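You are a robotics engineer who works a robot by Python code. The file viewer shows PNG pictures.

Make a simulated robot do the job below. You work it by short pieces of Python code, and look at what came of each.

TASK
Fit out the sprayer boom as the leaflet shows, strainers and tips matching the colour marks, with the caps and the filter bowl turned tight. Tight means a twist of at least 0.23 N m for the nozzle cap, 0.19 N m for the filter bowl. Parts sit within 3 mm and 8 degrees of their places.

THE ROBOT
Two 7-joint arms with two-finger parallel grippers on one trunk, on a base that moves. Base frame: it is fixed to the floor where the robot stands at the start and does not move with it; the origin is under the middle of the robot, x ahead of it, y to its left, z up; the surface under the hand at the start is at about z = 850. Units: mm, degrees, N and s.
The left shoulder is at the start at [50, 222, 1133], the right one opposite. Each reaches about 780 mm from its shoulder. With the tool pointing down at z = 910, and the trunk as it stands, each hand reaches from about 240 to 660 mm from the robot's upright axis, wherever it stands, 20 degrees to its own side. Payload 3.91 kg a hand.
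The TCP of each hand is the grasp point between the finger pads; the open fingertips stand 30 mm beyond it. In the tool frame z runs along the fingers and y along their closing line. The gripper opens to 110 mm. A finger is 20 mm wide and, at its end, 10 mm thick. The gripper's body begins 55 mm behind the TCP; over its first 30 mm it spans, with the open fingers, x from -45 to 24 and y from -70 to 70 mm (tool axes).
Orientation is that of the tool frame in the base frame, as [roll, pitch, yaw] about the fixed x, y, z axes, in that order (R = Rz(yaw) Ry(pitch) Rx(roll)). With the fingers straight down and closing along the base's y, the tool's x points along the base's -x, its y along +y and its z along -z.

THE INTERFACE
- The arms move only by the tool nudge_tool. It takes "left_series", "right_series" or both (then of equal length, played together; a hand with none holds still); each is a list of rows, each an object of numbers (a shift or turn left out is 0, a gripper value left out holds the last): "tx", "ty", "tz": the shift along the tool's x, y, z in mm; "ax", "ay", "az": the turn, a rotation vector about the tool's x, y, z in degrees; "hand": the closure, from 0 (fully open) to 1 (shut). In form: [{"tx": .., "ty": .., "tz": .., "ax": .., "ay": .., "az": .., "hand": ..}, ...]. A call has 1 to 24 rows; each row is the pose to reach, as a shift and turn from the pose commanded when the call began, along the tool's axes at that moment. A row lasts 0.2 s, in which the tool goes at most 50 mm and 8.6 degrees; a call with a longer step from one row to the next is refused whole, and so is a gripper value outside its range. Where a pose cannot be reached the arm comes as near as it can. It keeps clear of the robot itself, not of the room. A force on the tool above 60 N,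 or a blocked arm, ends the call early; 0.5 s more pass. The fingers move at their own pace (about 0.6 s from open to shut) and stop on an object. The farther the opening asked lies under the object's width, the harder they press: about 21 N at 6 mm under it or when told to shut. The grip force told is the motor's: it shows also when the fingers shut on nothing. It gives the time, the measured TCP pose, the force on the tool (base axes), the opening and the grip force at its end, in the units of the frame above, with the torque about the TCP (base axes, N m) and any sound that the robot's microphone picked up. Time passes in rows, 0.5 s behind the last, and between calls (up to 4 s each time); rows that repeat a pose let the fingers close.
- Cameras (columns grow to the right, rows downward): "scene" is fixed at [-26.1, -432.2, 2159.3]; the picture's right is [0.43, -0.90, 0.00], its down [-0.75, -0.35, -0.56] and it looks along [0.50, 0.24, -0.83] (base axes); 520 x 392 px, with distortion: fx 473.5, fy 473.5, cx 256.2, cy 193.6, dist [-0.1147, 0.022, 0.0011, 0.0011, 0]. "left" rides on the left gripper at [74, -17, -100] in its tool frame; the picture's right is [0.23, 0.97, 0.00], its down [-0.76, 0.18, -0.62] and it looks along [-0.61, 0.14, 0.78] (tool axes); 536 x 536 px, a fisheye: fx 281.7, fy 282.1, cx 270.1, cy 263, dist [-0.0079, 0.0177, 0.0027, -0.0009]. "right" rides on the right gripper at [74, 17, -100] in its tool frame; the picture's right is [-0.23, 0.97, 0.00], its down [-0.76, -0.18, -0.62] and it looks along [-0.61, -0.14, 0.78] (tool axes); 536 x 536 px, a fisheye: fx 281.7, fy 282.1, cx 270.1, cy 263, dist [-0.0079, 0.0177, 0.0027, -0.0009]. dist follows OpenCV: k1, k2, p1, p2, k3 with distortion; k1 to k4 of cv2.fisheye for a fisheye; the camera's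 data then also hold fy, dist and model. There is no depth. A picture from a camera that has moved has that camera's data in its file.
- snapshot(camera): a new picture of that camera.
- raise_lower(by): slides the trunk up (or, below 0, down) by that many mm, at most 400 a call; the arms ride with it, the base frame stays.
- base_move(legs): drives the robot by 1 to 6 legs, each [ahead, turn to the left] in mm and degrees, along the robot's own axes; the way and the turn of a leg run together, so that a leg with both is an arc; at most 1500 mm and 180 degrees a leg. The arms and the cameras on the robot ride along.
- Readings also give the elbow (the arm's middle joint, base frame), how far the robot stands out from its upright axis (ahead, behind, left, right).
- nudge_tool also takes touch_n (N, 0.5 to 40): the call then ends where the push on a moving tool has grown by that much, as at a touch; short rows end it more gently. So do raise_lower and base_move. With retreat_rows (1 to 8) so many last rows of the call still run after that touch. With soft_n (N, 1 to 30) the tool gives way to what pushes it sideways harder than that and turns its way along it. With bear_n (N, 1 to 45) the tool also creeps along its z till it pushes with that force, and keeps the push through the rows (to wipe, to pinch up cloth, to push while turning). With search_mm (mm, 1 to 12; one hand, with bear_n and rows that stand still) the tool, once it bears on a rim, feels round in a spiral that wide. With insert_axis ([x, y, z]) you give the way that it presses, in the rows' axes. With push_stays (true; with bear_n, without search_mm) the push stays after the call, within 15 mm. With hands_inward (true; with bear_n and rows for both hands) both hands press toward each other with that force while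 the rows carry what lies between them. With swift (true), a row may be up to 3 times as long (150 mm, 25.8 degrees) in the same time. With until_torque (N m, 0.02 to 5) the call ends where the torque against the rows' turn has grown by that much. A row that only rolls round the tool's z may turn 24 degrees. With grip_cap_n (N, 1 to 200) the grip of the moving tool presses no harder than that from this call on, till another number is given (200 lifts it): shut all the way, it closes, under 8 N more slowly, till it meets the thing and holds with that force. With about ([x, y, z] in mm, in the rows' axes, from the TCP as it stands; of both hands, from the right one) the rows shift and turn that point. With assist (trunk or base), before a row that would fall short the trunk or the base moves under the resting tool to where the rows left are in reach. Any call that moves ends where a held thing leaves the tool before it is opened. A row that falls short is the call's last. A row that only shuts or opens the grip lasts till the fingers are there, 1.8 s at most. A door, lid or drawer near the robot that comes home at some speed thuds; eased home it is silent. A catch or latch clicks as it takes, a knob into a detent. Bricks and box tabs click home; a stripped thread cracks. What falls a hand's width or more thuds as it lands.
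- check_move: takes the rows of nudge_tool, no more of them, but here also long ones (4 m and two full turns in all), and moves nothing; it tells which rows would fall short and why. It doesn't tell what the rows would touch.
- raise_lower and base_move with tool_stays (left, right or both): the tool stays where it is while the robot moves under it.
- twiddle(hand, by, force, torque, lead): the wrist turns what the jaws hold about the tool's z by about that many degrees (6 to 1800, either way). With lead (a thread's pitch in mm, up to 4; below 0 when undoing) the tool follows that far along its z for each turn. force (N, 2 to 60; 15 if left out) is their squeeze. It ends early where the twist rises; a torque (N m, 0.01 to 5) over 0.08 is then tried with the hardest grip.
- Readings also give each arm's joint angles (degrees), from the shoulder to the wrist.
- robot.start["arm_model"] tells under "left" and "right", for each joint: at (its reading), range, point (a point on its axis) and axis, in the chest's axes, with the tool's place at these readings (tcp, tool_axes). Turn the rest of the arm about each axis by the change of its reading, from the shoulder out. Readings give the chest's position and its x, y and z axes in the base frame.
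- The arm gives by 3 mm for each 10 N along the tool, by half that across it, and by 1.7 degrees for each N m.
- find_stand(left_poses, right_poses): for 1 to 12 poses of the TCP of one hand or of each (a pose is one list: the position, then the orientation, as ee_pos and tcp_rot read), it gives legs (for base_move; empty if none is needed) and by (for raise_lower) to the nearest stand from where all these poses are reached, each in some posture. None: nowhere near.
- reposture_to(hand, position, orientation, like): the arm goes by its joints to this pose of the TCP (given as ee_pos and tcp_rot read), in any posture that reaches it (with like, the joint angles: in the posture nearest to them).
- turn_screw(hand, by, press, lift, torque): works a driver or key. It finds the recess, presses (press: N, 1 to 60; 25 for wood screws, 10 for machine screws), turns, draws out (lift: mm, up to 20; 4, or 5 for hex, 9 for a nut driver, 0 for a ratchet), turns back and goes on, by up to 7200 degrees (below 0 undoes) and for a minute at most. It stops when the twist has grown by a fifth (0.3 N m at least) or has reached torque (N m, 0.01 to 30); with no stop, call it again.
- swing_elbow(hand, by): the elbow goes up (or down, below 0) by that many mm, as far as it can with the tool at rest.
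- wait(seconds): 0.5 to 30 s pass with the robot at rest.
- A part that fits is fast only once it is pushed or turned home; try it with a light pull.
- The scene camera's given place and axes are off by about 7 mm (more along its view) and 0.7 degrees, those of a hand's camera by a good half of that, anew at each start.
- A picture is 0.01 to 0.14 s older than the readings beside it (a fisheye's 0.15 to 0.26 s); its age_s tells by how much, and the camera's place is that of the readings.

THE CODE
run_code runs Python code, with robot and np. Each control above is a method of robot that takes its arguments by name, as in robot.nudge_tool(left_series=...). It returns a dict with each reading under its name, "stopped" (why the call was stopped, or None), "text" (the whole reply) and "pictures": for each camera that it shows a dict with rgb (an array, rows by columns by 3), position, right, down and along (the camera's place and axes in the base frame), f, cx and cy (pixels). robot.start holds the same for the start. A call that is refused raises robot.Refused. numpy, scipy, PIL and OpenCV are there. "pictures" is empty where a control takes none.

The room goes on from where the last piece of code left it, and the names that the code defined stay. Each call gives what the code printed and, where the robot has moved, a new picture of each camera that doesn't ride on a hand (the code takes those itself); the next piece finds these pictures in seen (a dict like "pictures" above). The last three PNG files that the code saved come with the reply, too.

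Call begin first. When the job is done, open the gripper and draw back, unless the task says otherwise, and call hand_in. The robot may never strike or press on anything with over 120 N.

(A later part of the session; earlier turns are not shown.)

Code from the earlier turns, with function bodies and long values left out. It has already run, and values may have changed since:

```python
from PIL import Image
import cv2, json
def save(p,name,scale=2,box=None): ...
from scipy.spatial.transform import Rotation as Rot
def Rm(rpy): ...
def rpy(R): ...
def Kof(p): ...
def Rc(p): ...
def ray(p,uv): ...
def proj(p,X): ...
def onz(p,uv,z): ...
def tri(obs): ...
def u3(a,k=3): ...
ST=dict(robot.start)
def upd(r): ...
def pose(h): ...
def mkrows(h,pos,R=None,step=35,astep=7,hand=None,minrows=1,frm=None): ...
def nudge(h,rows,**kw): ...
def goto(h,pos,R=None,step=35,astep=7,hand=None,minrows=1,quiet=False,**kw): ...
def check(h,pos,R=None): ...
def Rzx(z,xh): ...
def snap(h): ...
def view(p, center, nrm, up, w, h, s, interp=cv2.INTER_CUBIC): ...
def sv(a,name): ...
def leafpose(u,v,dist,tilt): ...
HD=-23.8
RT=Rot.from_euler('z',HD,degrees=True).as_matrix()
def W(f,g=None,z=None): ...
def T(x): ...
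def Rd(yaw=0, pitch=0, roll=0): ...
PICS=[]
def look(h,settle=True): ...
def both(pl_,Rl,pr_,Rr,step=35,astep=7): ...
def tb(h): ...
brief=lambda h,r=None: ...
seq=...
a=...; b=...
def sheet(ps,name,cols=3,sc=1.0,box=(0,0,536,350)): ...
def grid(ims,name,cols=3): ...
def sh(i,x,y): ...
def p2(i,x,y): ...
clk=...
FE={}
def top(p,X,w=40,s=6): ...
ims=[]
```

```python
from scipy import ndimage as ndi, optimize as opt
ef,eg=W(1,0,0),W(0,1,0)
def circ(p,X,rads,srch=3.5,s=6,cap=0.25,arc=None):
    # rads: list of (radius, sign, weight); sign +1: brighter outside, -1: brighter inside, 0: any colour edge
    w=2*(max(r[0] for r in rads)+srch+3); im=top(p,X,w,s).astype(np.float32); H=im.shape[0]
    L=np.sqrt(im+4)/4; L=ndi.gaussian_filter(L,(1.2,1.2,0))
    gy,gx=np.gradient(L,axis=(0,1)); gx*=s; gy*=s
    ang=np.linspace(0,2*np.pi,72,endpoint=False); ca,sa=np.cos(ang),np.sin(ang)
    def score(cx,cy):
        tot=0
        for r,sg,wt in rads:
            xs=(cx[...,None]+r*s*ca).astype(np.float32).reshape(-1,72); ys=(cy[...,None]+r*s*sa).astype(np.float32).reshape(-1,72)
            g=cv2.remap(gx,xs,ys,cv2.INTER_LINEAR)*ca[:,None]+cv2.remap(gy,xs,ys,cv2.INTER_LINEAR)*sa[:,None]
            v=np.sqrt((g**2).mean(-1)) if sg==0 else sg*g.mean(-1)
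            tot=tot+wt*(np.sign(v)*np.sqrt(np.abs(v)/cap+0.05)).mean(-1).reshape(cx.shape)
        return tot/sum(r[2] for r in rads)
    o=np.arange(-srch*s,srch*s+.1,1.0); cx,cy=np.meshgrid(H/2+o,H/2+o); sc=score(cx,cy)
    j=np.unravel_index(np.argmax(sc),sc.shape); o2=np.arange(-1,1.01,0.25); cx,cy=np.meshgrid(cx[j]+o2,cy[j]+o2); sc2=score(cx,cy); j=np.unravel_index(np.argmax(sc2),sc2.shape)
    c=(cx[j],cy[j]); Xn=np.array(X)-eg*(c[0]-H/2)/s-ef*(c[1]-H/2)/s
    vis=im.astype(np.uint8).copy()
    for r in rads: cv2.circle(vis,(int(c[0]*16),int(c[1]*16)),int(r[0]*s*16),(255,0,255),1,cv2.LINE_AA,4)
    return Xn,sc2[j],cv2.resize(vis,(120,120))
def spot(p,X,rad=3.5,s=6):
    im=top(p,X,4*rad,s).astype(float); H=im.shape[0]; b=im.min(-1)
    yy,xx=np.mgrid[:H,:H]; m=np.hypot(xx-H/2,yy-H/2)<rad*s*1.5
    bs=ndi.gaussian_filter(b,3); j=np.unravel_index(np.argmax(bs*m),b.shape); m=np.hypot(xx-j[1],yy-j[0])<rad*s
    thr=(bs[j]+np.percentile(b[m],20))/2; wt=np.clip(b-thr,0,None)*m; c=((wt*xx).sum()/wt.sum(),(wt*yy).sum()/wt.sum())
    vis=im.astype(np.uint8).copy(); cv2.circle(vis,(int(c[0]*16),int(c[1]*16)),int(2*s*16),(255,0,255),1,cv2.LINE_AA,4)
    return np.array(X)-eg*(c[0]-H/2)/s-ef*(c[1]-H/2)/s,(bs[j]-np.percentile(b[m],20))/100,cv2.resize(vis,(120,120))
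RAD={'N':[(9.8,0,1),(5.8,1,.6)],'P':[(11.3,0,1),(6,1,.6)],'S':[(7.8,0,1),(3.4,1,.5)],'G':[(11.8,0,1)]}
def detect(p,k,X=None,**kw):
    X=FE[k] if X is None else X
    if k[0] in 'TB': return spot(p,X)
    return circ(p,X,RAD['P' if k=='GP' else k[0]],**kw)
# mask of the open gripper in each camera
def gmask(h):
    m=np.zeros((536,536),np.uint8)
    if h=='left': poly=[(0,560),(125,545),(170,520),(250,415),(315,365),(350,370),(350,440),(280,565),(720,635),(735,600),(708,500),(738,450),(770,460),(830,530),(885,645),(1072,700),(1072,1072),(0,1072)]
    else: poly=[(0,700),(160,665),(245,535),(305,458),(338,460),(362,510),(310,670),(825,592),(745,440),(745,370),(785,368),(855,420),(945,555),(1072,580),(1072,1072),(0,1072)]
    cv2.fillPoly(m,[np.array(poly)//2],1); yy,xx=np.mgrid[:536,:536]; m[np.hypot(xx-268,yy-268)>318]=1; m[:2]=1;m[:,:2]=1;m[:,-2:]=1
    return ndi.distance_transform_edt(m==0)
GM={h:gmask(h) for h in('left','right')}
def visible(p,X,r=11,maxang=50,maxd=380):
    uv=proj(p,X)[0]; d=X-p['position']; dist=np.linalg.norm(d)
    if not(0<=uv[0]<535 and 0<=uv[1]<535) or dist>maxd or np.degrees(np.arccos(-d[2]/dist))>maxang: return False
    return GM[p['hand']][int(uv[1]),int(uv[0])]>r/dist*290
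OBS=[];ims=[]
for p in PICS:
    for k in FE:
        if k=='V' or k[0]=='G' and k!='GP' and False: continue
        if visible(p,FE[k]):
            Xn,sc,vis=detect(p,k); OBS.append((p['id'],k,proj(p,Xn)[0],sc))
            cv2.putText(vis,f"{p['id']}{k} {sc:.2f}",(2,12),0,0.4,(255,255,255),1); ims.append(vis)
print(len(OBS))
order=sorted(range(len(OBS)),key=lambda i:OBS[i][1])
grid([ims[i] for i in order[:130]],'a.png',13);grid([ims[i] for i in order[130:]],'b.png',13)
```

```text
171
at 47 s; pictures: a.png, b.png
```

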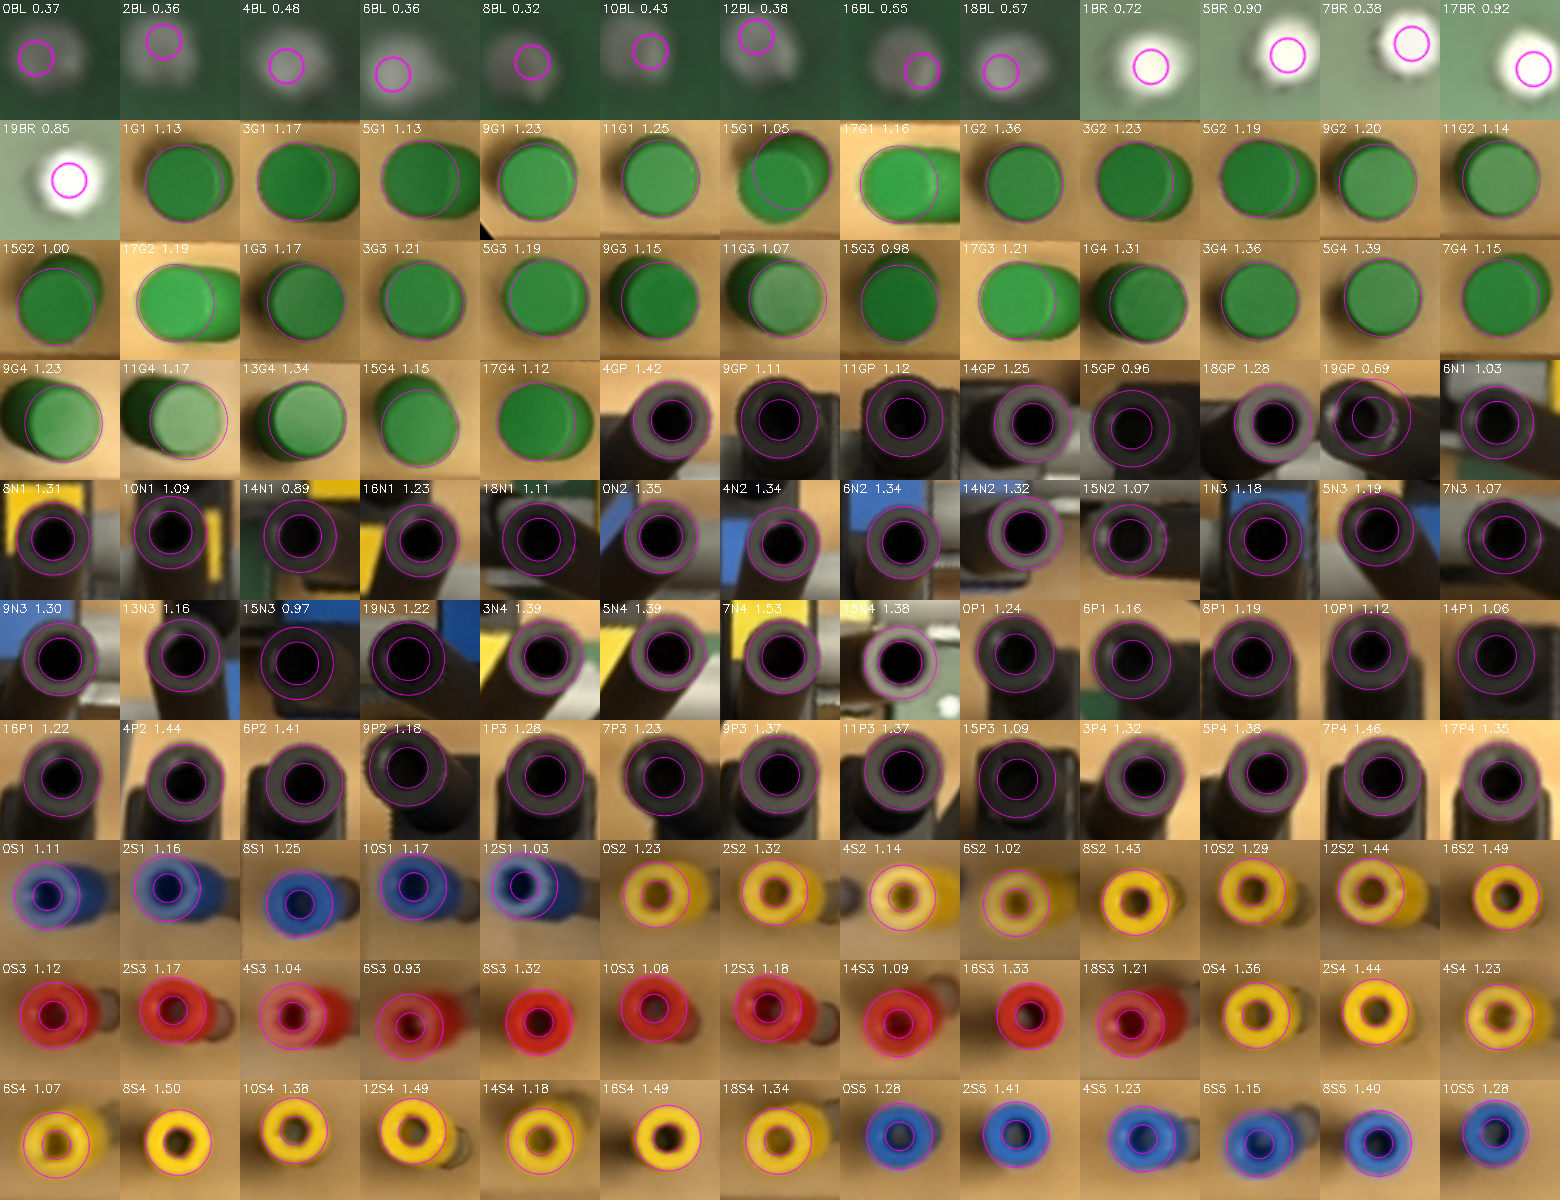

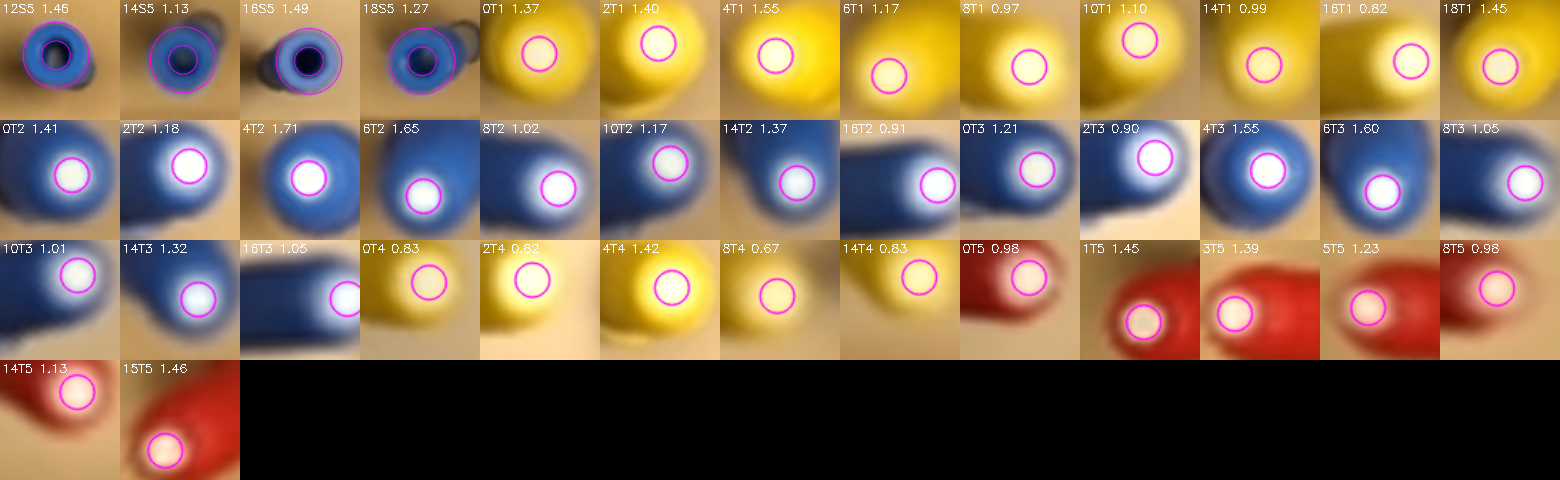

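```python
NOM={}
for h in('left','right'):
    ps=[p for p in PICS if p['hand']==h]
    t=np.array([p['R'].T@(p['pos0']-p['tcp']) for p in ps]); Rs=Rot.from_matrix([p['R'].T@p['Rc0'].T for p in ps]); m=Rs.mean()
    print(h,t.mean(0),t.std(0),(m.inv()*Rs).as_rotvec(degrees=True).std(0)); NOM[h]=(t.mean(0),m.as_matrix())
CAL={'left':np.zeros(6),'right':np.zeros(6)}
def rv(v): return Rot.from_rotvec(np.array(v),degrees=True).as_matrix()
def applycal(p,cal=None,d=np.zeros(6)):
    h=p['hand']; c=CAL[h] if cal is None else cal
    Rt=p['Rc0'].T@NOM[h][1].T; tt=p['pos0']-Rt@NOM[h][0]
    Rt=rv(d[3:])@Rt; tt=tt+d[:3]
    Rcam=Rt@rv(c[3:])@NOM[h][1]
    p['position']=tt+Rt@(NOM[h][0]+c[:3]); p['right'],p['down'],p['along']=Rcam.T; p['tcp2']=tt;p['R2']=Rt
    return p
def bundle(obs,sp=0.3,sr=0.08,spx=0.3,verbose=True):
    keys=sorted({o[1] for o in obs}); ids=sorted({o[0] for o in obs})
    x0=np.r_[CAL['left'],CAL['right'],np.concatenate([FE[k] for k in keys]),np.zeros(6*len(ids))]
    by={i:[o for o in obs if o[0]==i] for i in ids}; nk=len(keys)
    def res(x,split=False):
        F=x[12:12+3*nk].reshape(-1,3); D=x[12+3*nk:].reshape(-1,6); out=[]
        for j,i in enumerate(ids):
            p=dict(PICS[i]); applycal(p,x[:6] if p['hand']=='left' else x[6:12],D[j])
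            out.append((proj(p,F[[keys.index(o[1]) for o in by[i]]])-np.array([o[2] for o in by[i]])).ravel())
        e=np.concatenate(out)
        if split: return e,D
        e=e/spx; e=np.sign(e)*np.sqrt(2*(np.sqrt(1+e**2)-1))
        return np.r_[e,(D/np.array([sp]*3+[sr]*3)).ravel(),x[:12]/np.array(([3]*3+[.4]*3)*2)]
    s_=opt.least_squares(res,x0,x_scale='jac',max_nfev=30); x=s_.x
    cov=np.linalg.inv(s_.jac.T@s_.jac); sd=np.sqrt(np.diag(cov))
    e,D=res(x,True)
    CAL['left']=x[:6];CAL['right']=x[6:12]
    for j,k in enumerate(keys): FE[k]=x[12+3*j:15+3*j]
    for p in PICS: applycal(p)
    if verbose:
        print('rms',np.sqrt((e**2).mean()),np.median(np.abs(e)),'pose d',D.std(0)); print(CAL,sd[:12])
        for j,k in enumerate(keys): print(k,T(FE[k]),sd[12+3*j:15+3*j])
    return D
good=[o for o in OBS if o[1]!='BL' and (o[0],o[1]) not in[(15,'G1'),(19,'GP')]]
D=bundle(good)
```

```text
left [  73.62  -17.2  -100.07] [1.02 0.55 0.71] [0.08 0.08 0.05]
right [  73.76   18.19 -100.26] [0.9  0.96 0.88] [0.04 0.09 0.07]
rms 0.23097281850608062 0.08089097413501634 pose d [0.38 0.3  0.22 0.05 0.06 0.04]
{'left': array([ 2.18, -1.04, -3.83, -0.23, -0.25,  0.25]), 'right': array([-2.25,  1.4 ,  3.9 ,  0.37, -0.  , -0.04])} [0.46 0.45 0.55 0.09 0.08 0.09 0.5  0.55 0.59 0.11 0.1  0.1 ]
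BR [665.35 -91.68 858.18] [0.49 0.66 1.  ]
G1 [545.62 234.29 885.01] [0.32 0.37 0.7 ]
G2 [545.08 179.57 885.23] [0.29 0.33 0.64]
G3 [544.02 123.9  883.14] [0.31 0.34 0.78]
G4 [543.8   69.66 885.67] [0.31 0.32 0.59]
GP [705.86 272.78 916.54] [0.35 0.31 0.66]
N1 [681.43 572.54 937.74] [0.34 0.33 0.52]
N2 [679.04 372.56 938.24] [0.32 0.32 0.6 ]
N3 [676.76 173.04 939.57] [0.28 0.27 0.58]
N4 [674.15 -26.5  940.47] [0.44 0.49 0.77]
P1 [737.24 571.88 913.66] [0.43 0.35 0.61]
P2 [734.89 372.14 914.32] [0.57 0.36 0.82]
P3 [733.12 172.43 914.21] [0.36 0.32 0.71]
P4 [729.04 -26.73 917.24] [0.7  0.59 0.93]
S1 [550.73 714.34 889.8 ] [0.62 0.75 1.04]
S2 [550.27 672.14 890.19] [0.49 0.48 0.69]
S3 [549.79 630.24 889.71] [0.44 0.41 0.61]
S4 [549.43 588.03 890.17] [0.39 0.36 0.56]
S5 [549.02 546.09 889.4 ] [0.36 0.33 0.56]
T1 [548.22 474.02 889.68] [0.33 0.31 0.55]
T2 [547.78 432.08 889.73] [0.33 0.33 0.59]
T3 [547.36 390.2  889.9 ] [0.34 0.37 0.64]
T4 [546.98 348.37 890.22] [0.39 0.47 0.82]
T5 [546.56 306.59 890.33] [0.36 0.33 0.63]
at 47 s; pictures: none, as the robot has not moved
```

```python
def side(p,X,w=50,h=60,s=6,ticks=True):
    n=p['position']-X; n[2]=0
    im=view(p,X,n,[0,0,1],w,h,s).copy()
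    if ticks:
        for z in range(int(np.ceil((X[2]-h/2)/10)*10),int(X[2]+h/2)+1,10):
            y=int(h*s/2-(z-X[2])*s); cv2.line(im,(0,y),(10,y),(255,255,255),1); cv2.putText(im,str(z),(12,y+4),0,0.35,(255,255,255),1)
        for x in range(-int(w/2//5)*5,int(w/2)+1,5):
            xx=int(w*s/2+x*s); cv2.line(im,(xx,0),(xx,14 if x==0 else 8 if x%10==0 else 4),(255,255,255),1)
    return im
def bestside(X,n=4,hand=None,r=15):
    c=[]
    for p in PICS:
        if visible(p,X,r,89,500):
            d=X-p['position'];dist=np.linalg.norm(d); c.append((np.hypot(d[0],d[1])/dist/dist,p['id']))
    return [PICS[i] for _,i in sorted(c)[::-1][:n]]
ims=[]
for k in ['S2','T2','G1']:
    X=FE[k]-[0,0,10]
    ims+= [side(p,X) for p in bestside(X,5)]
grid(ims,'a.png',5)
for i in range(4):
    upd(robot.wait(seconds=0.5)); p=snap('left'); q=snap('left'); print(ST['left_ee_pos'],ST['left_tcp_rot'],p['position'],q['position'],ST['chest position'])
```

```text
[802.0, 136.7, 1000.6] [-179.5, 0.2, 156.3] [ 728.   151.  1100.4] [ 728.   151.  1100.4] [327.1, 139.0, 1197.6]
[802.1, 136.7, 1000.6] [-179.5, 0.2, 156.3] [ 728.   151.1 1100.4] [ 728.   151.1 1100.4] [327.1, 139.0, 1197.6]
[802.1, 136.7, 1000.6] [-179.5, 0.2, 156.3] [ 728.   151.  1100.4] [ 728.   151.  1100.4] [327.1, 139.0, 1197.6]
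[802.1, 136.7, 1000.6] [-179.5, 0.2, 156.3] [ 728.   151.  1100.4] [ 728.   151.  1100.4] [327.1, 139.0, 1197.6]
at 49 s; pictures: scene, a.png
```

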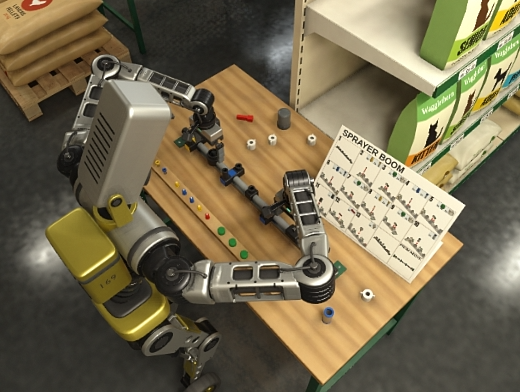

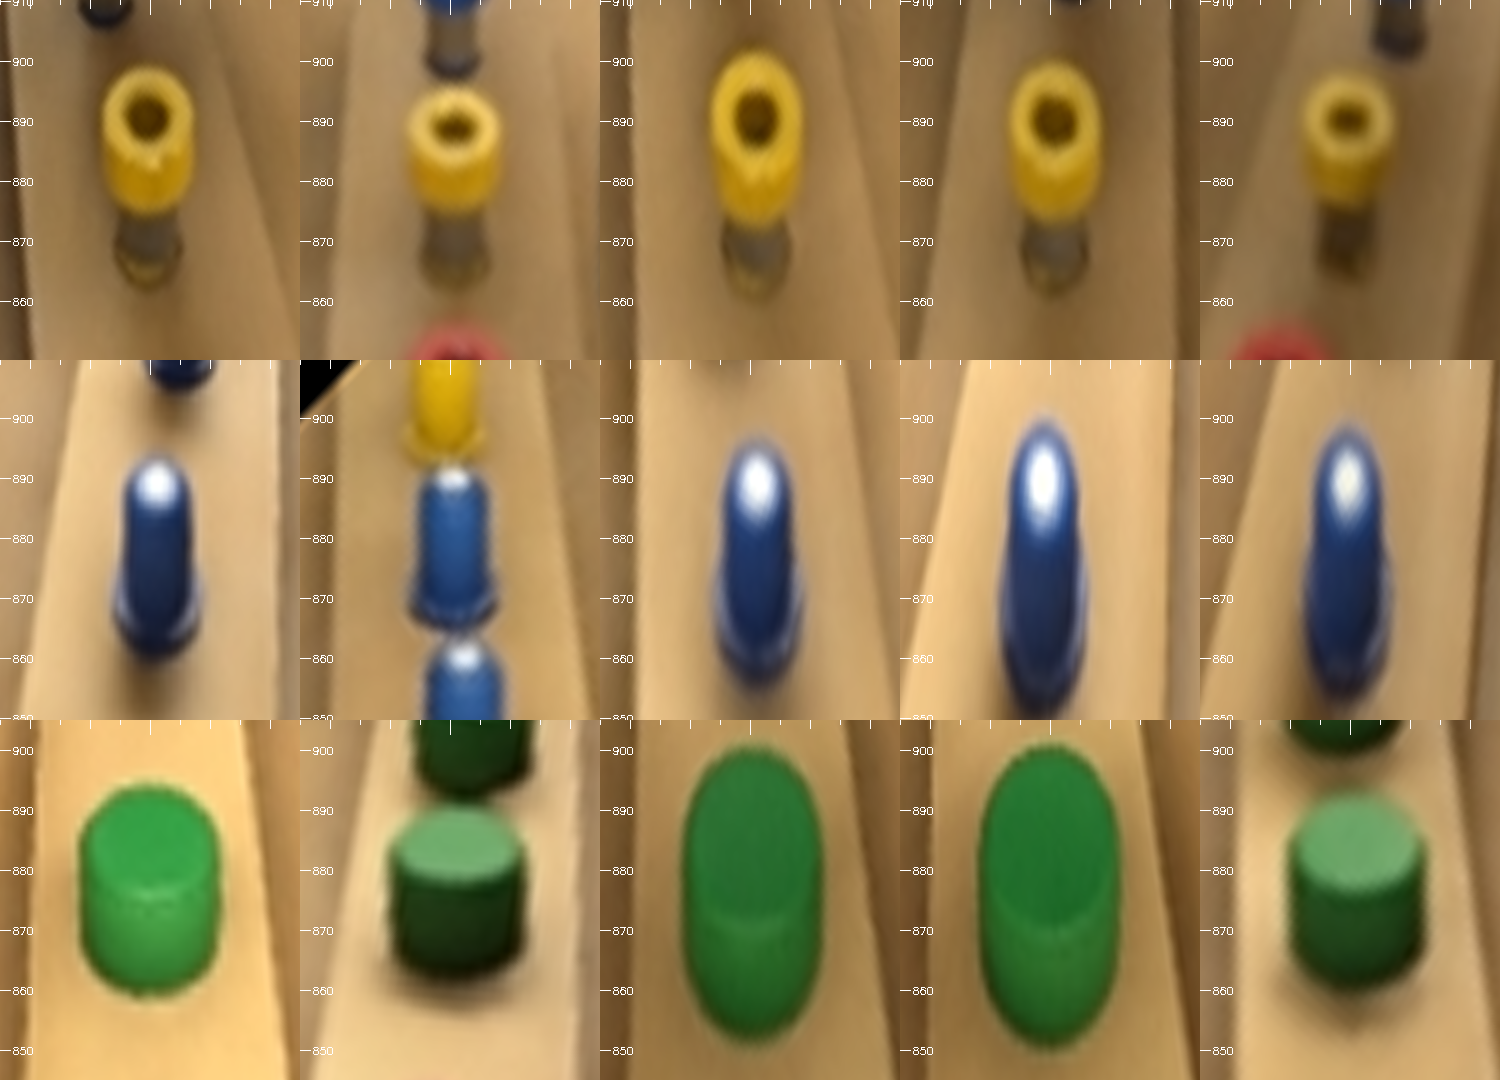

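```python
_look0=look
def look(h,settle=True):
    p=_look0(h,settle); return applycal(p)
def hw(w): return float(np.clip(1-w/110,0,1))
def grip(h,w,n=2,**kw):
    r=nudge(h,[{'hand':hw(w)}]*n,**kw); return r
def toolpt(p,v): return p['tcp2']+np.array(v,float).reshape(-1,3)@p['R2'].T
def pin(p,X,half=30,s=8,upv=None,marks=(),lines=()):
    # virtual pinhole crop about X, scale s px/mm at X
    n=p['position']-X; n/=np.linalg.norm(n); up=-p['R2'][:,0] if upv is None else np.array(upv,float)
    im=view(p,X,n,up,2*half,2*half,s).copy(); up=up-n*(up@n);up/=np.linalg.norm(up);rt=np.cross(up,n); D=np.linalg.norm(p['position']-X)
    def pp(Y):
        d=np.array(Y).reshape(-1,3)-p['position']; k=D/(-d@n); return np.c_[half*s+(d@rt)*k*s,half*s-(d@up)*k*s]
    for Y in marks:
        for q in pp(Y): cv2.drawMarker(im,(int(round(q[0])),int(round(q[1]))),(255,0,255),cv2.MARKER_CROSS,9,1)
    for Y in lines:
        cv2.polylines(im,[(pp(Y)*16).astype(np.int32)],False,(0,255,255),1,cv2.LINE_AA,4)
    return im
def flines(p,w=None,zt=30):
    w=p['w'] if w is None else w; L=[]
    for sg in(-1,1):
        L.append(toolpt(p,[[10,sg*w/2,0],[10,sg*w/2,zt],[-10,sg*w/2,zt],[-10,sg*w/2,0]]))
        L.append(toolpt(p,[[10,sg*w/2,zt],[10,sg*(w/2+10),zt]]))
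    return L
both(W(620,500,1000),Rd(),W(620,100,1000),Rd())
ims=[]
for w in (26,10):
    upd(robot.nudge_tool(left_series=[{'hand':hw(w)}]*2,right_series=[{'hand':hw(w)}]*2))
    for h in('left','right'):
        p=look(h); tb(h); ims.append(pin(p,toolpt(p,[0,0,20])[0],35,10,lines=flines(p),marks=[toolpt(p,[[0,0,30],[0,0,0]])]))
grid(ims,'a.png',2)
```

```text
left t 51.7 T [620.89 499.1  999.4 ] yaw/pitch/roll [ 0.1 -0.4  0.1] F [ 0.53  0.78 -0.6 ] Tq [ 0.03  0.03 -0.01] w 25.7 gf 0.1 stop None
right t 52.2 T [ 619.63  101.26 1000.1 ] yaw/pitch/roll [ 0.1  0.2 -0. ] F [0.72 0.1  0.1 ] Tq [-0.03  0.01 -0.03] w 25.4 gf 0.0 stop None
left t 53.7 T [620.89 499.1  999.5 ] yaw/pitch/roll [ 0.1 -0.4  0.1] F [-0.28  0.64  0.1 ] Tq [-0.01  0.01 -0.03] w 9.5 gf 0.1 stop None
right t 54.2 T [ 619.63  101.26 1000.1 ] yaw/pitch/roll [ 0.1  0.2 -0. ] F [-0.15 -0.4  -0.1 ] Tq [-0.01  0.04 -0.01] w 9.2 gf 0.1 stop None
at 54 s; pictures: scene, a.png
```

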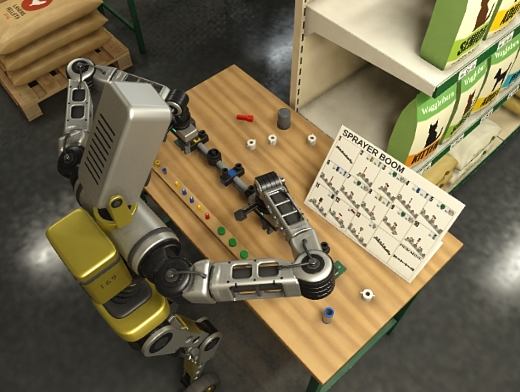

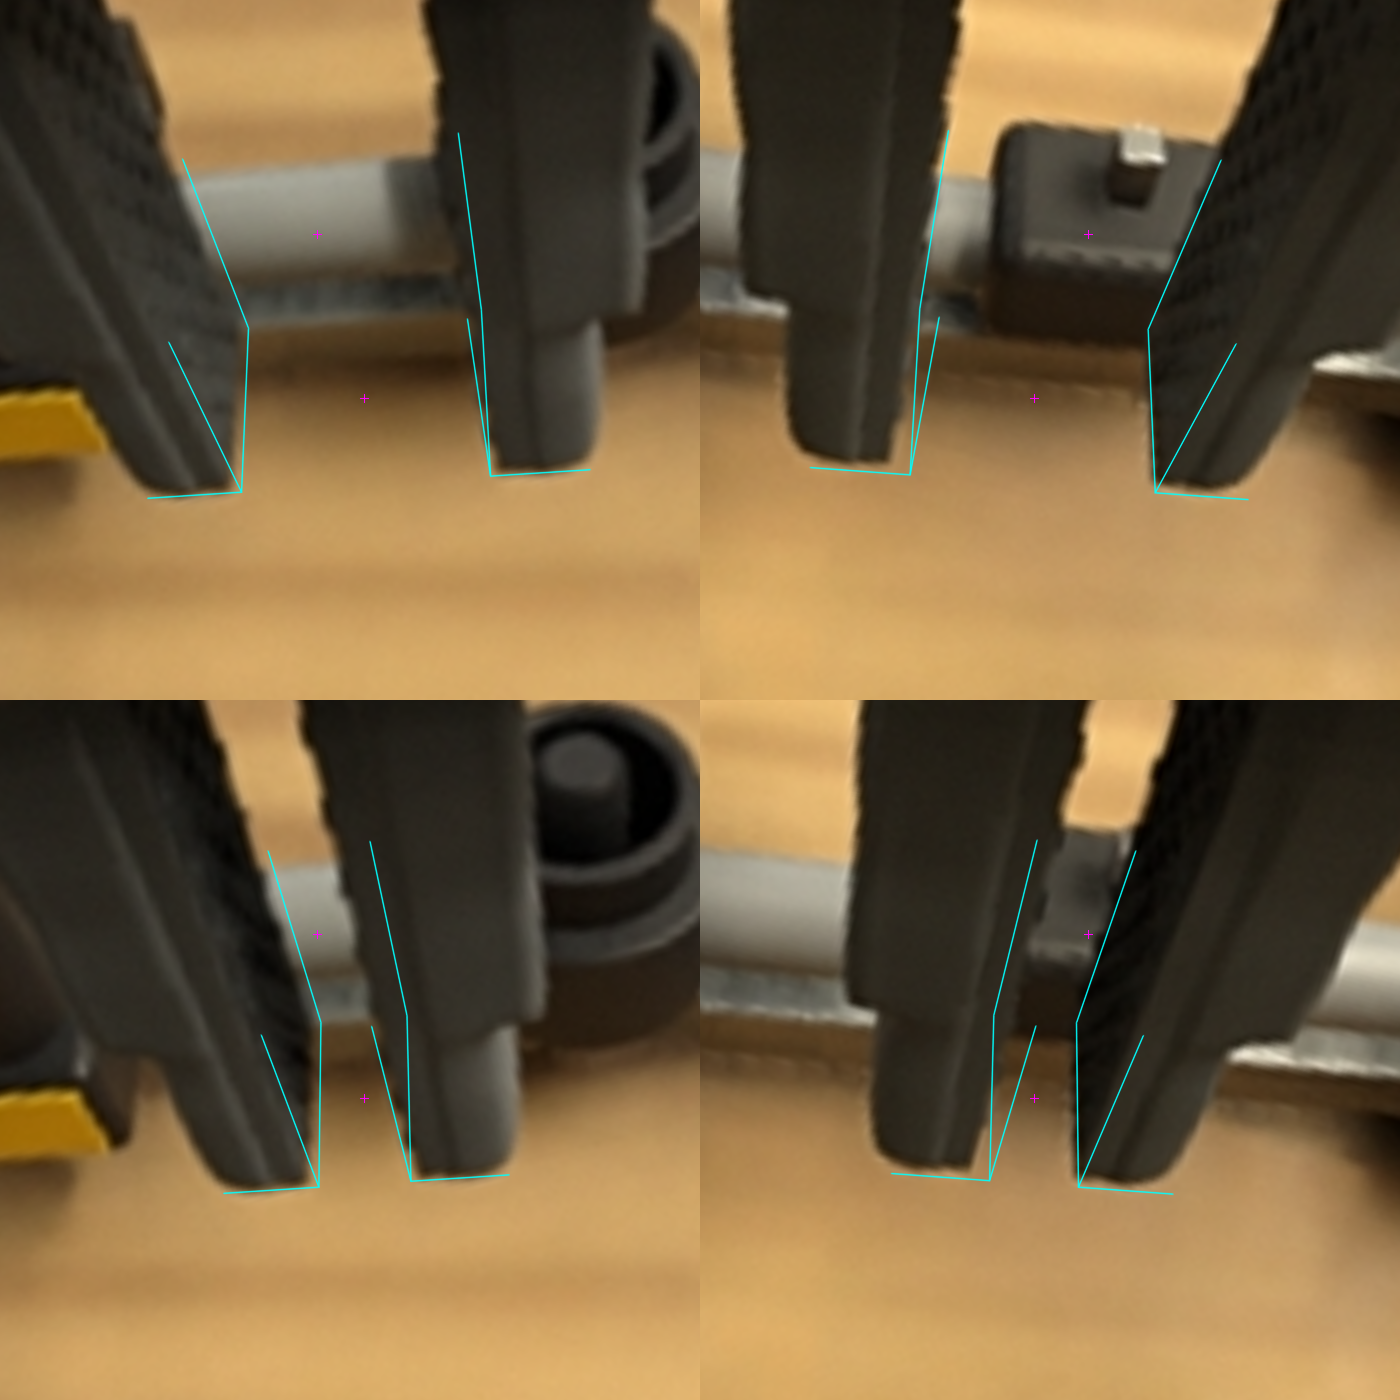

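```python
NOM['left']=(np.array([73.7,-17.2,-100.1]),NOM['left'][1]);NOM['right']=(np.array([73.7,17.3,-100.1]),NOM['right'][1])
for p in PICS: applycal(p)
def bodymask(h):
    m=np.zeros((536,536),np.uint8)
    if h=='left': poly=[(0,600),(125,600),(185,550),(720,635),(885,645),(1072,700),(1072,1072),(0,1072)]
    else: poly=[(0,700),(160,675),(310,670),(825,592),(945,570),(1072,600),(1072,1072),(0,1072)]
    cv2.fillPoly(m,[np.array(poly)//2],1); yy,xx=np.mgrid[:536,:536]; m[np.hypot(xx-268,yy-268)>318]=1; m[:2]=1;m[:,:2]=1;m[:,-2:]=1
    return m
BM={h:bodymask(h) for h in('left','right')}
def pmask(p):
    if 'dm' in p: return p['dm']
    m=BM[p['hand']].copy(); w=p['w']
    for sg in(-1,1):
        for (z0,z1,x0,x1,t0,t1) in[(30,5,10,12,11,12),(5,-55,13,16,16,20)]:
            pts=[[sx*x,sg*(w/2+t*k),z] for z,x,t in((z0,x0,t0),(z1,x1,t1)) for sx in(-1,1) for k in(0,1)]
            cv2.fillConvexPoly(m,cv2.convexHull(proj(p,toolpt(p,pts)).astype(np.int32)),1)
    held=HELD.get(p['hand'])
    if held:
        r,z0,z1=held; pts=[[r*np.cos(a),r*np.sin(a),z] for z in(z0,z1) for a in np.linspace(0,6.28,12)]
        cv2.fillConvexPoly(m,cv2.convexHull(proj(p,toolpt(p,pts)).astype(np.int32)),1)
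    p['dm']=ndi.distance_transform_edt(m==0); return p['dm']
HELD={}
def visible(p,X,r=11,maxang=50,maxd=380):
    uv=proj(p,X)[0]; d=X-p['position']; dist=np.linalg.norm(d)
    if not(0<=uv[0]<535 and 0<=uv[1]<535) or dist>maxd or np.degrees(np.arccos(-d[2]/dist))>maxang: return False
    return pmask(p)[int(uv[1]),int(uv[0])]>r/dist*290
ACTIVE=set(FE)-{'V','BL'}
def localise(p,verbose=True,skip=()):
    applycal(p); ob=[]
    for k in sorted(ACTIVE):
        if k in skip: continue
        if visible(p,FE[k],r=6 if k[0] in'TB' else 9,maxang=55):
            Xn,sc,_=detect(p,k)
            if sc>(0.6 if k[0] in 'TB' else 0.95): ob.append((k,proj(p,Xn)[0]))
    p['obs']=ob
    if not ob:
        print('no features'); return p
    X=np.array([FE[k] for k,_ in ob]);U=np.array([u for _,u in ob])
    def res(d,raw=False):
        q=applycal(dict(p),d=d); e=(proj(q,X)-U)
        if raw: return e
        e=e.ravel()/0.25; e=np.sign(e)*np.sqrt(2*(np.sqrt(1+e**2)-1)); return np.r_[e,d/np.array([.6]*3+[.08]*3)]
    d=opt.least_squares(res,np.zeros(6)).x; e=res(d,True); applycal(p,d=d); p['d']=d
    if verbose: print(' loc',[k for k,_ in ob],'d',d,'rms %.2f'%np.sqrt((e**2).mean()),'tcp',T(p['tcp2']),'read-tcp',T(p['tcp']-p['tcp2']))
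    return p
def rel(h,d,dR=None,n=None,step=20,astep=6,hand=None,extra=0,**kw):
    # shift by d (table axes) from the commanded pose, turn by dR (world)
    R=pose(h)[1]; v=R.T@W(d); r_=np.zeros(3) if dR is None else R.T@Rot.from_matrix(dR).as_rotvec(degrees=True)
    n=n or int(max(1,np.ceil(np.linalg.norm(v)/step),np.ceil(np.linalg.norm(r_)/astep)))
    rows=[dict(zip(['tx','ty','tz','ax','ay','az'],[float(x) for x in np.r_[v,r_]*i/n])) for i in range(1,n+1)]
    rows+=[dict(rows[-1]) for _ in range(extra)]
    if hand is not None:
        for r in rows: r['hand']=hw(hand)
    r=nudge(h,rows,**kw)
    if 'out of reach' in r['text']: print([l for l in r['text'].split('\n') if 'reach' in l])
    return r
def tiltof(R):
    e=Rot.from_matrix(RT.T@R@Rm([180,0,180]).T).as_euler('xyz',degrees=True); return np.array([e[2],-e[1],e[0]])
def servo(h,X,tp=(0,0,30),R=None,tol=0.35,it=4,skip=()):
    # bring tool point tp to world point X
    for i in range(it):
        p=localise(look(h),verbose=False,skip=skip); e=T(X-toolpt(p,tp)[0]); dR=None; a=0
        if R is not None:
            dR=R@p['R2'].T; a=np.degrees(Rot.from_matrix(dR).magnitude())
            if a<0.3: dR=None
        print(' servo',i,'n',len(p['obs']),'err',e,'ang %.2f'%a,'read-tcp',T(p['tcp']-p['tcp2']))
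        if (np.hypot(e[0],e[1])<tol and abs(e[2])<2*tol and a<0.5) or i==it-1: break
        if dR is not None: e=e-T(dR@p['R2']@np.array(tp,float)-p['R2']@np.array(tp,float))
        rel(h,e,dR,step=10)
    return p
def ring(X,r,n=40): 
    a=np.linspace(0,2*np.pi,n); return np.array(X)+np.c_[r*np.cos(a),r*np.sin(a),0*a]
UP=np.array([0,0,1.])
goto('left',FE['S4']+UP*42,Rd(),hand=hw(27))
p=servo('left',FE['S4']+UP*10,R=Rd())
sv(pin(p,toolpt(p,[0,0,30])[0],35,12,lines=flines(p)+[ring(FE['S4'],7.6)],marks=[toolpt(p,[[0,0,30]])]),'a.png'); save(p,'l.png',1.5)
```

```text
left t 55.5 T [548.7  589.67 932.4 ] yaw/pitch/roll [ 0.1  0.3 -0. ] F [-0.09 -0.04  0.5 ] Tq [ 0.01 -0.01  0.  ] w 26.5 gf 0.0 stop None
 servo 0 n 6 err [ 0.06 -2.05 -1.85] ang 0.12 read-tcp [-0.58 -0.53  0.48]
 servo 1 n 6 err [-0.68 -0.23 -0.16] ang 0.06 read-tcp [-0.68  0.23 -0.23]
 servo 2 n 6 err [-0.69 -0.29 -0.5 ] ang 0.07 read-tcp [-0.63  0.32 -0.47]
 servo 3 n 6 err [ 0.76 -0.17 -0.47] ang 0.14 read-tcp [-1.07 -0.08 -0.54]
at 59 s; pictures: scene, a.png, l.png
```

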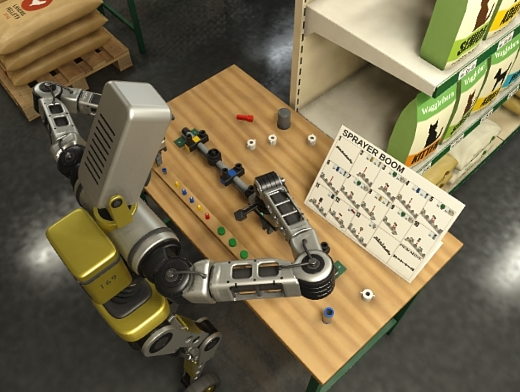

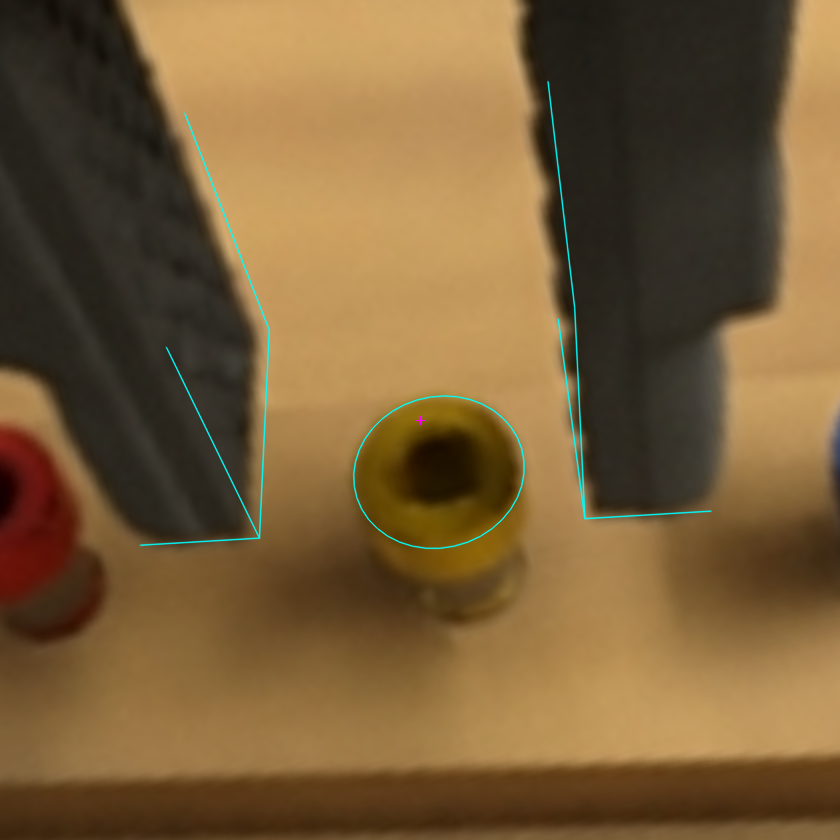

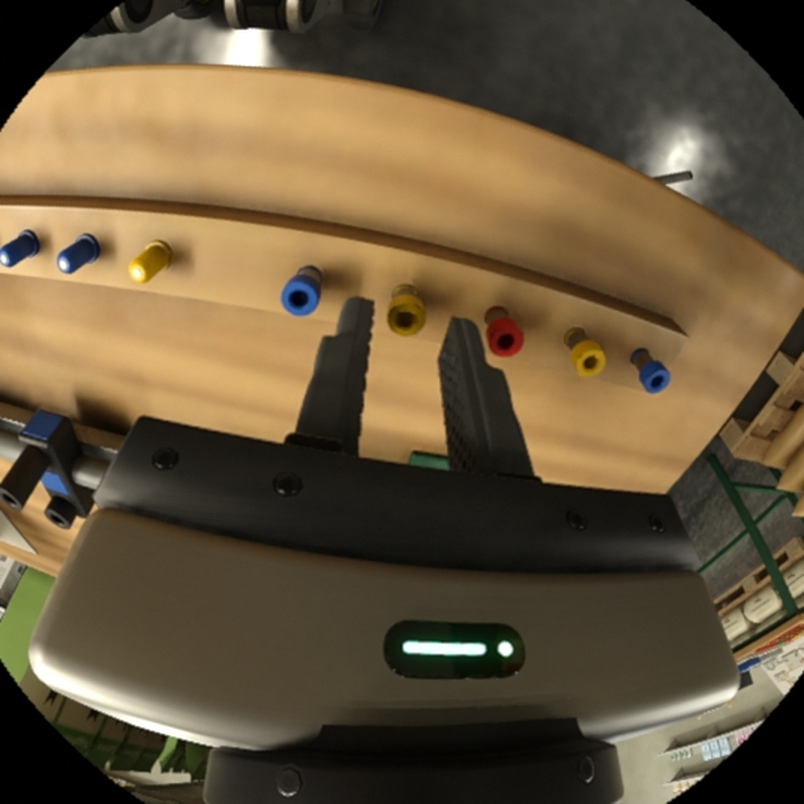

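```python
r=rel('left',[0.4,-0.1,-17.5],step=6,touch_n=4); tb('left')
p=localise(look('left')); print(T(toolpt(p,[0,0,30])[0]-FE['S4']))
im1=pin(p,toolpt(p,[0,0,30])[0],30,10,lines=flines(p)+[ring(FE['S4'],7.6)],marks=[toolpt(p,[[0,0,30]])])
r=grip('left',0,n=3,grip_cap_n=14); print(r['text'])
p=localise(look('left'),skip=['S4']); tb('left');print(T(toolpt(p,[0,0,30])[0]-FE['S4']))
im2=pin(p,toolpt(p,[0,0,30])[0],30,10,lines=flines(p)+[ring(FE['S4'],7.6)],marks=[toolpt(p,[[0,0,30]])])
grid([im1,im2],'a.png',2)
```

```text
left t 59.8 T [548.02 587.51 913.  ] yaw/pitch/roll [ 0.1 -0.   0.2] F [ 0.03  0.67 -0.4 ] Tq [ 0.01  0.   -0.01] w 26.5 gf 0.1 stop None
 loc ['S1', 'S2', 'S4', 'T1', 'T2'] d [ 0.33 -0.75 -0.28  0.01 -0.01 -0.01] rms 0.21 tcp [548.17 587.14 913.04] read-tcp [-0.2   0.24  0.06]
[-1.27 -0.81 -7.13]
time: 61.5
left_ee_pos: [738.3, 316.2, 914.4]
left_tcp_rot: [179.7, 0.0, 156.3]
left_wrist_force: [0.0, 0.0, -0.2]
left_mean force: [0.16, 0.25, -0.13]
left_torque: [0.01, -0.01, -0.03]
left_gripper_width: 14.3
left_finger_force: 11.1
left_joint angles: [103.4, 81.4, -124.9, 128.4, -102.5, 72.1, -132.1]
left_elbow: [635.2, 567.0, 1196.6]
right_ee_pos: [607.8, -157.3, 1000.1]
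right_tcp_rot: [-180.0, 0.2, 156.3]
right_wrist_force: [0.3, -0.3, 0.8]
right_mean force: [0.31, -0.15, 0.2]
right_torque: [-0.02, -0.01, 0.0]
right_gripper_width: 9.2
right_finger_force: 0.1
right_joint angles: [103.8, 46.5, -106.8, 119.5, 94.8, -79.5, 71.6]
right_elbow: [402.7, -358.5, 1241.6]
left joints allow a turn about the tool's z of: [40.0, -300.0]
trunk travel left (down, up): [-436.0, 47.0]
robot x, y, heading: [326.6, 141.0, -23.3]
stands out: [420.0, 293.0, 580.0, 491.0]
chest position: [327.5, 140.5, 1192.8]
chest axes: [[0.9186, -0.3952, 0.0], [0.3952, 0.9186, -0.0001], [0.0, 0.0001, 1.0]]
 loc ['S1', 'S2', 'S5', 'T1', 'T2'] d [-0.25 -0.87  0.77 -0.06  0.03  0.02] rms 0.11 tcp [548.82 587.53 913.01] read-tcp [-0.91 -0.28  1.29]
left t 62.0 T [547.91 587.25 914.3 ] yaw/pitch/roll [ 0.1 -0.   0.2] F [-0.43  0.47  0.2 ] Tq [ 0.02 -0.01 -0.01] w 14.3 gf 11.5 stop None
[-0.62 -0.41 -7.16]
at 62 s; pictures: scene, a.png
```

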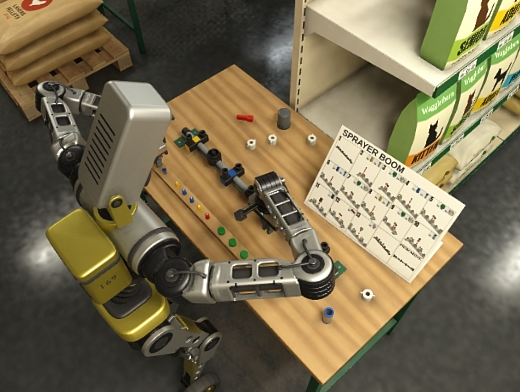

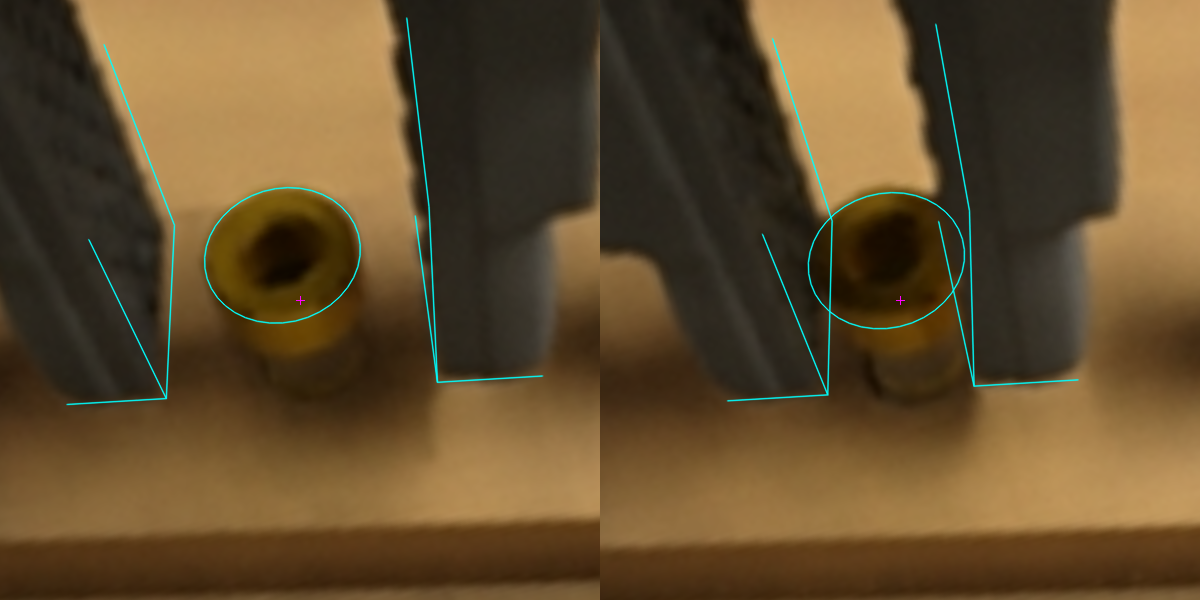

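```python
ACTIVE.discard('S4')
INH=p['R2'].T@(FE['S4']-p['tcp2']); print('in hand',INH)
r=rel('left',[0,0,40],step=6); tb('left')
HELD['left']=(9,20,60)
p=localise(look('left'))
def tring(p,c,r,n=40):
    a=np.linspace(0,2*np.pi,n); return toolpt(p,np.array(c)+np.c_[r*np.cos(a),r*np.sin(a),0*a])
im1=pin(p,toolpt(p,[0,0,35])[0],25,14,lines=[tring(p,INH*[1,0,1],7.6)],marks=[toolpt(p,[[0,0,30]])])
im2=pin(p,toolpt(p,[0,0,35])[0],25,14)
grid([im1,im2],'a.png',2)
```

```text
in hand [-0.62  0.43 22.84]
left t 63.7 T [547.5  586.95 953.  ] yaw/pitch/roll [ 0.1 -0.   0.2] F [0.19 0.3  0.1 ] Tq [-0.01 -0.02  0.01] w 14.3 gf 10.5 stop None
 loc ['S1', 'S2', 'S3', 'S5', 'T1', 'T2', 'T3'] d [ 0.23 -0.7   0.19 -0.03  0.    0.  ] rms 0.10 tcp [548.45 587.75 952.33] read-tcp [-0.86 -0.75  0.37]
at 64 s; pictures: scene, a.png
```

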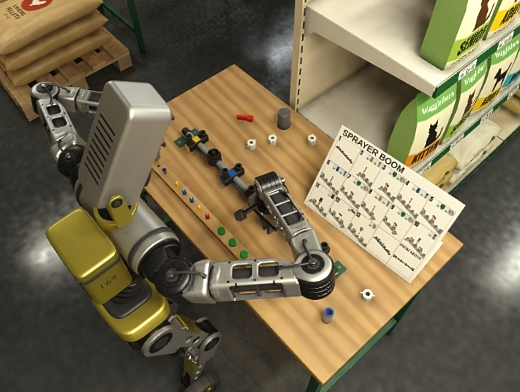

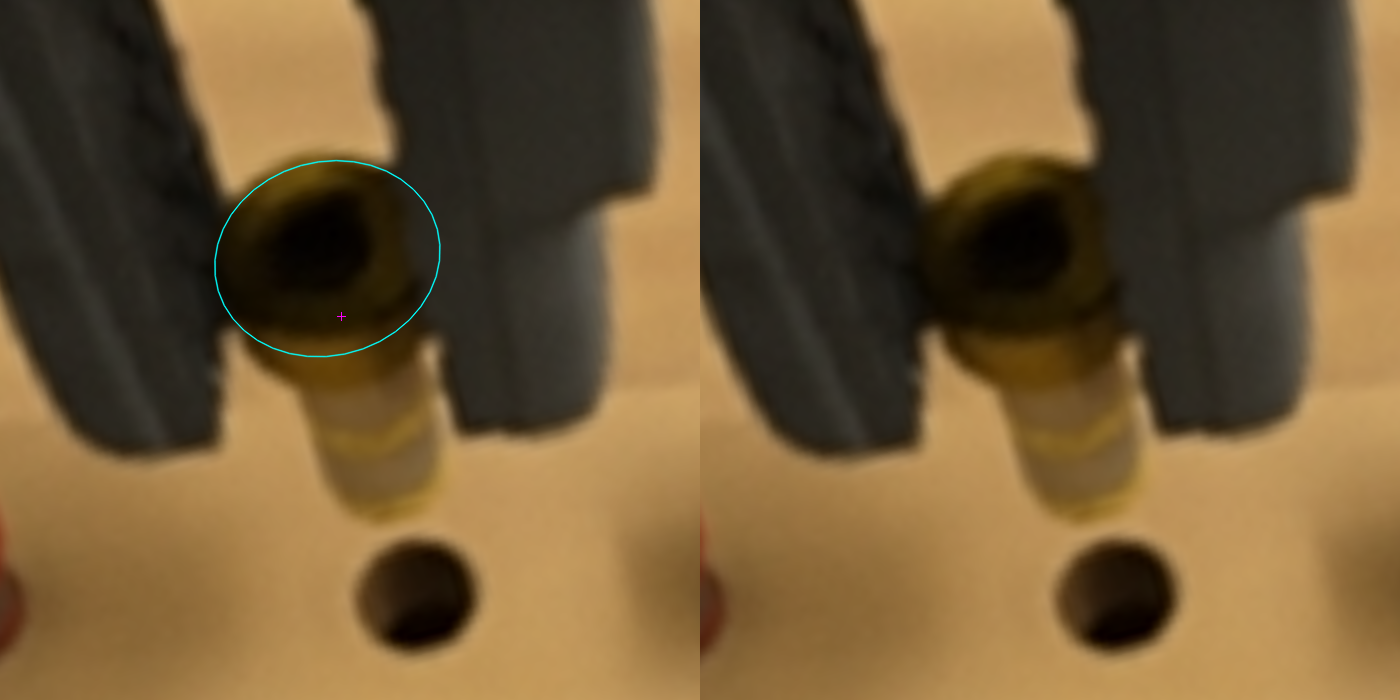

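```python
rel('left',[0,0,65],step=25)
goto('left',FE['N1']+UP*80,Rd())
Ro=Rd(90,50); po=W(670,470,1010)
print(check('right',W(600,250,1060),Ro),check('right',po,Ro))
```

```text
left t 66.7 T [ 679.44  572.03 1018.2 ] yaw/pitch/roll [-0.4  0.1 -0.1] F [ 0.38  0.38 -0.2 ] Tq [ 0.01 -0.01  0.  ] w 14.3 gf 10.7 stop None
every row is in reach every row is in reach
at 67 s; pictures: scene
```

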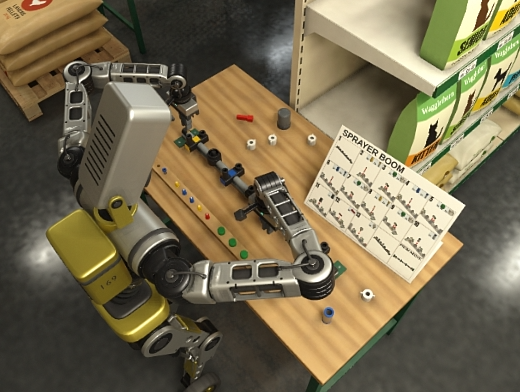

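```python
goto('right',W(640,280,1060),Ro,hand=0)
goto('right',W(668,470,1000),Ro)
q=localise(look('right')); p=localise(look('left'))
Xc=FE['N1']+UP*30
def sidem(q,X,w,h,s,marks=(),lines=(),ticks=True):
    im=side(q,X,w,h,s,ticks); n=q['position']-X; n[2]=0; n/=np.linalg.norm(n); rt=np.cross(UP,n)
    def pp(Y):
        d=np.array(Y).reshape(-1,3)-q['position']; k=((X-q['position'])@n)/(d@n); Z=q['position']+d*k[:,None]-X; return np.c_[w*s/2+(Z@rt)*s,h*s/2-Z[:,2]*s]
    for Y in marks:
        for a in pp(Y): cv2.drawMarker(im,(int(round(a[0])),int(round(a[1]))),(255,0,255),cv2.MARKER_CROSS,9,1)
    for Y in lines: cv2.polylines(im,[(pp(Y)*16).astype(np.int32)],False,(0,255,255),1,cv2.LINE_AA,4)
    return im
im1=sidem(q,Xc,60,90,8,lines=[ring(FE['N1'],9.8)],marks=[toolpt(p,[[0,0,z] for z in(30,40,50,60)])])
im2=pin(p,toolpt(p,[0,0,50])[0],36,10,lines=[ring(FE['N1'],9.8)],marks=[toolpt(p,[[0,0,z] for z in(30,40,50,60)])])
sv(np.hstack([im1,im2]),'a.png'); save(q,'r.png',1.5)
```

```text
right t 70.2 T [ 641.98  282.27 1059.8 ] yaw/pitch/roll [89.9 50.4  0.4] F [ 0.45 -0.02 -0.7 ] Tq [-0.01  0.04  0.02] w 109.8 gf 0.0 stop None
right t 71.8 T [ 666.08  470.73 1000.1 ] yaw/pitch/roll [90.1 49.5 -0.4] F [0.   0.98 0.7 ] Tq [-0.01 -0.02 -0.01] w 109.8 gf 0.0 stop None
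 loc ['T1'] d [ 0.58 -1.33 -1.95 -0.08 -0.08  0.03] rms 0.34 tcp [666.14 469.5  998.67] read-tcp [0.02 0.82 1.73]
 loc ['N2', 'P2', 'S1', 'S2', 'S3'] d [ 0.04  0.57  0.19  0.01 -0.01 -0.06] rms 0.15 tcp [ 681.24  571.92 1018.25] read-tcp [-1.75  0.24  0.25]
at 73 s; pictures: scene, a.png, r.png
```

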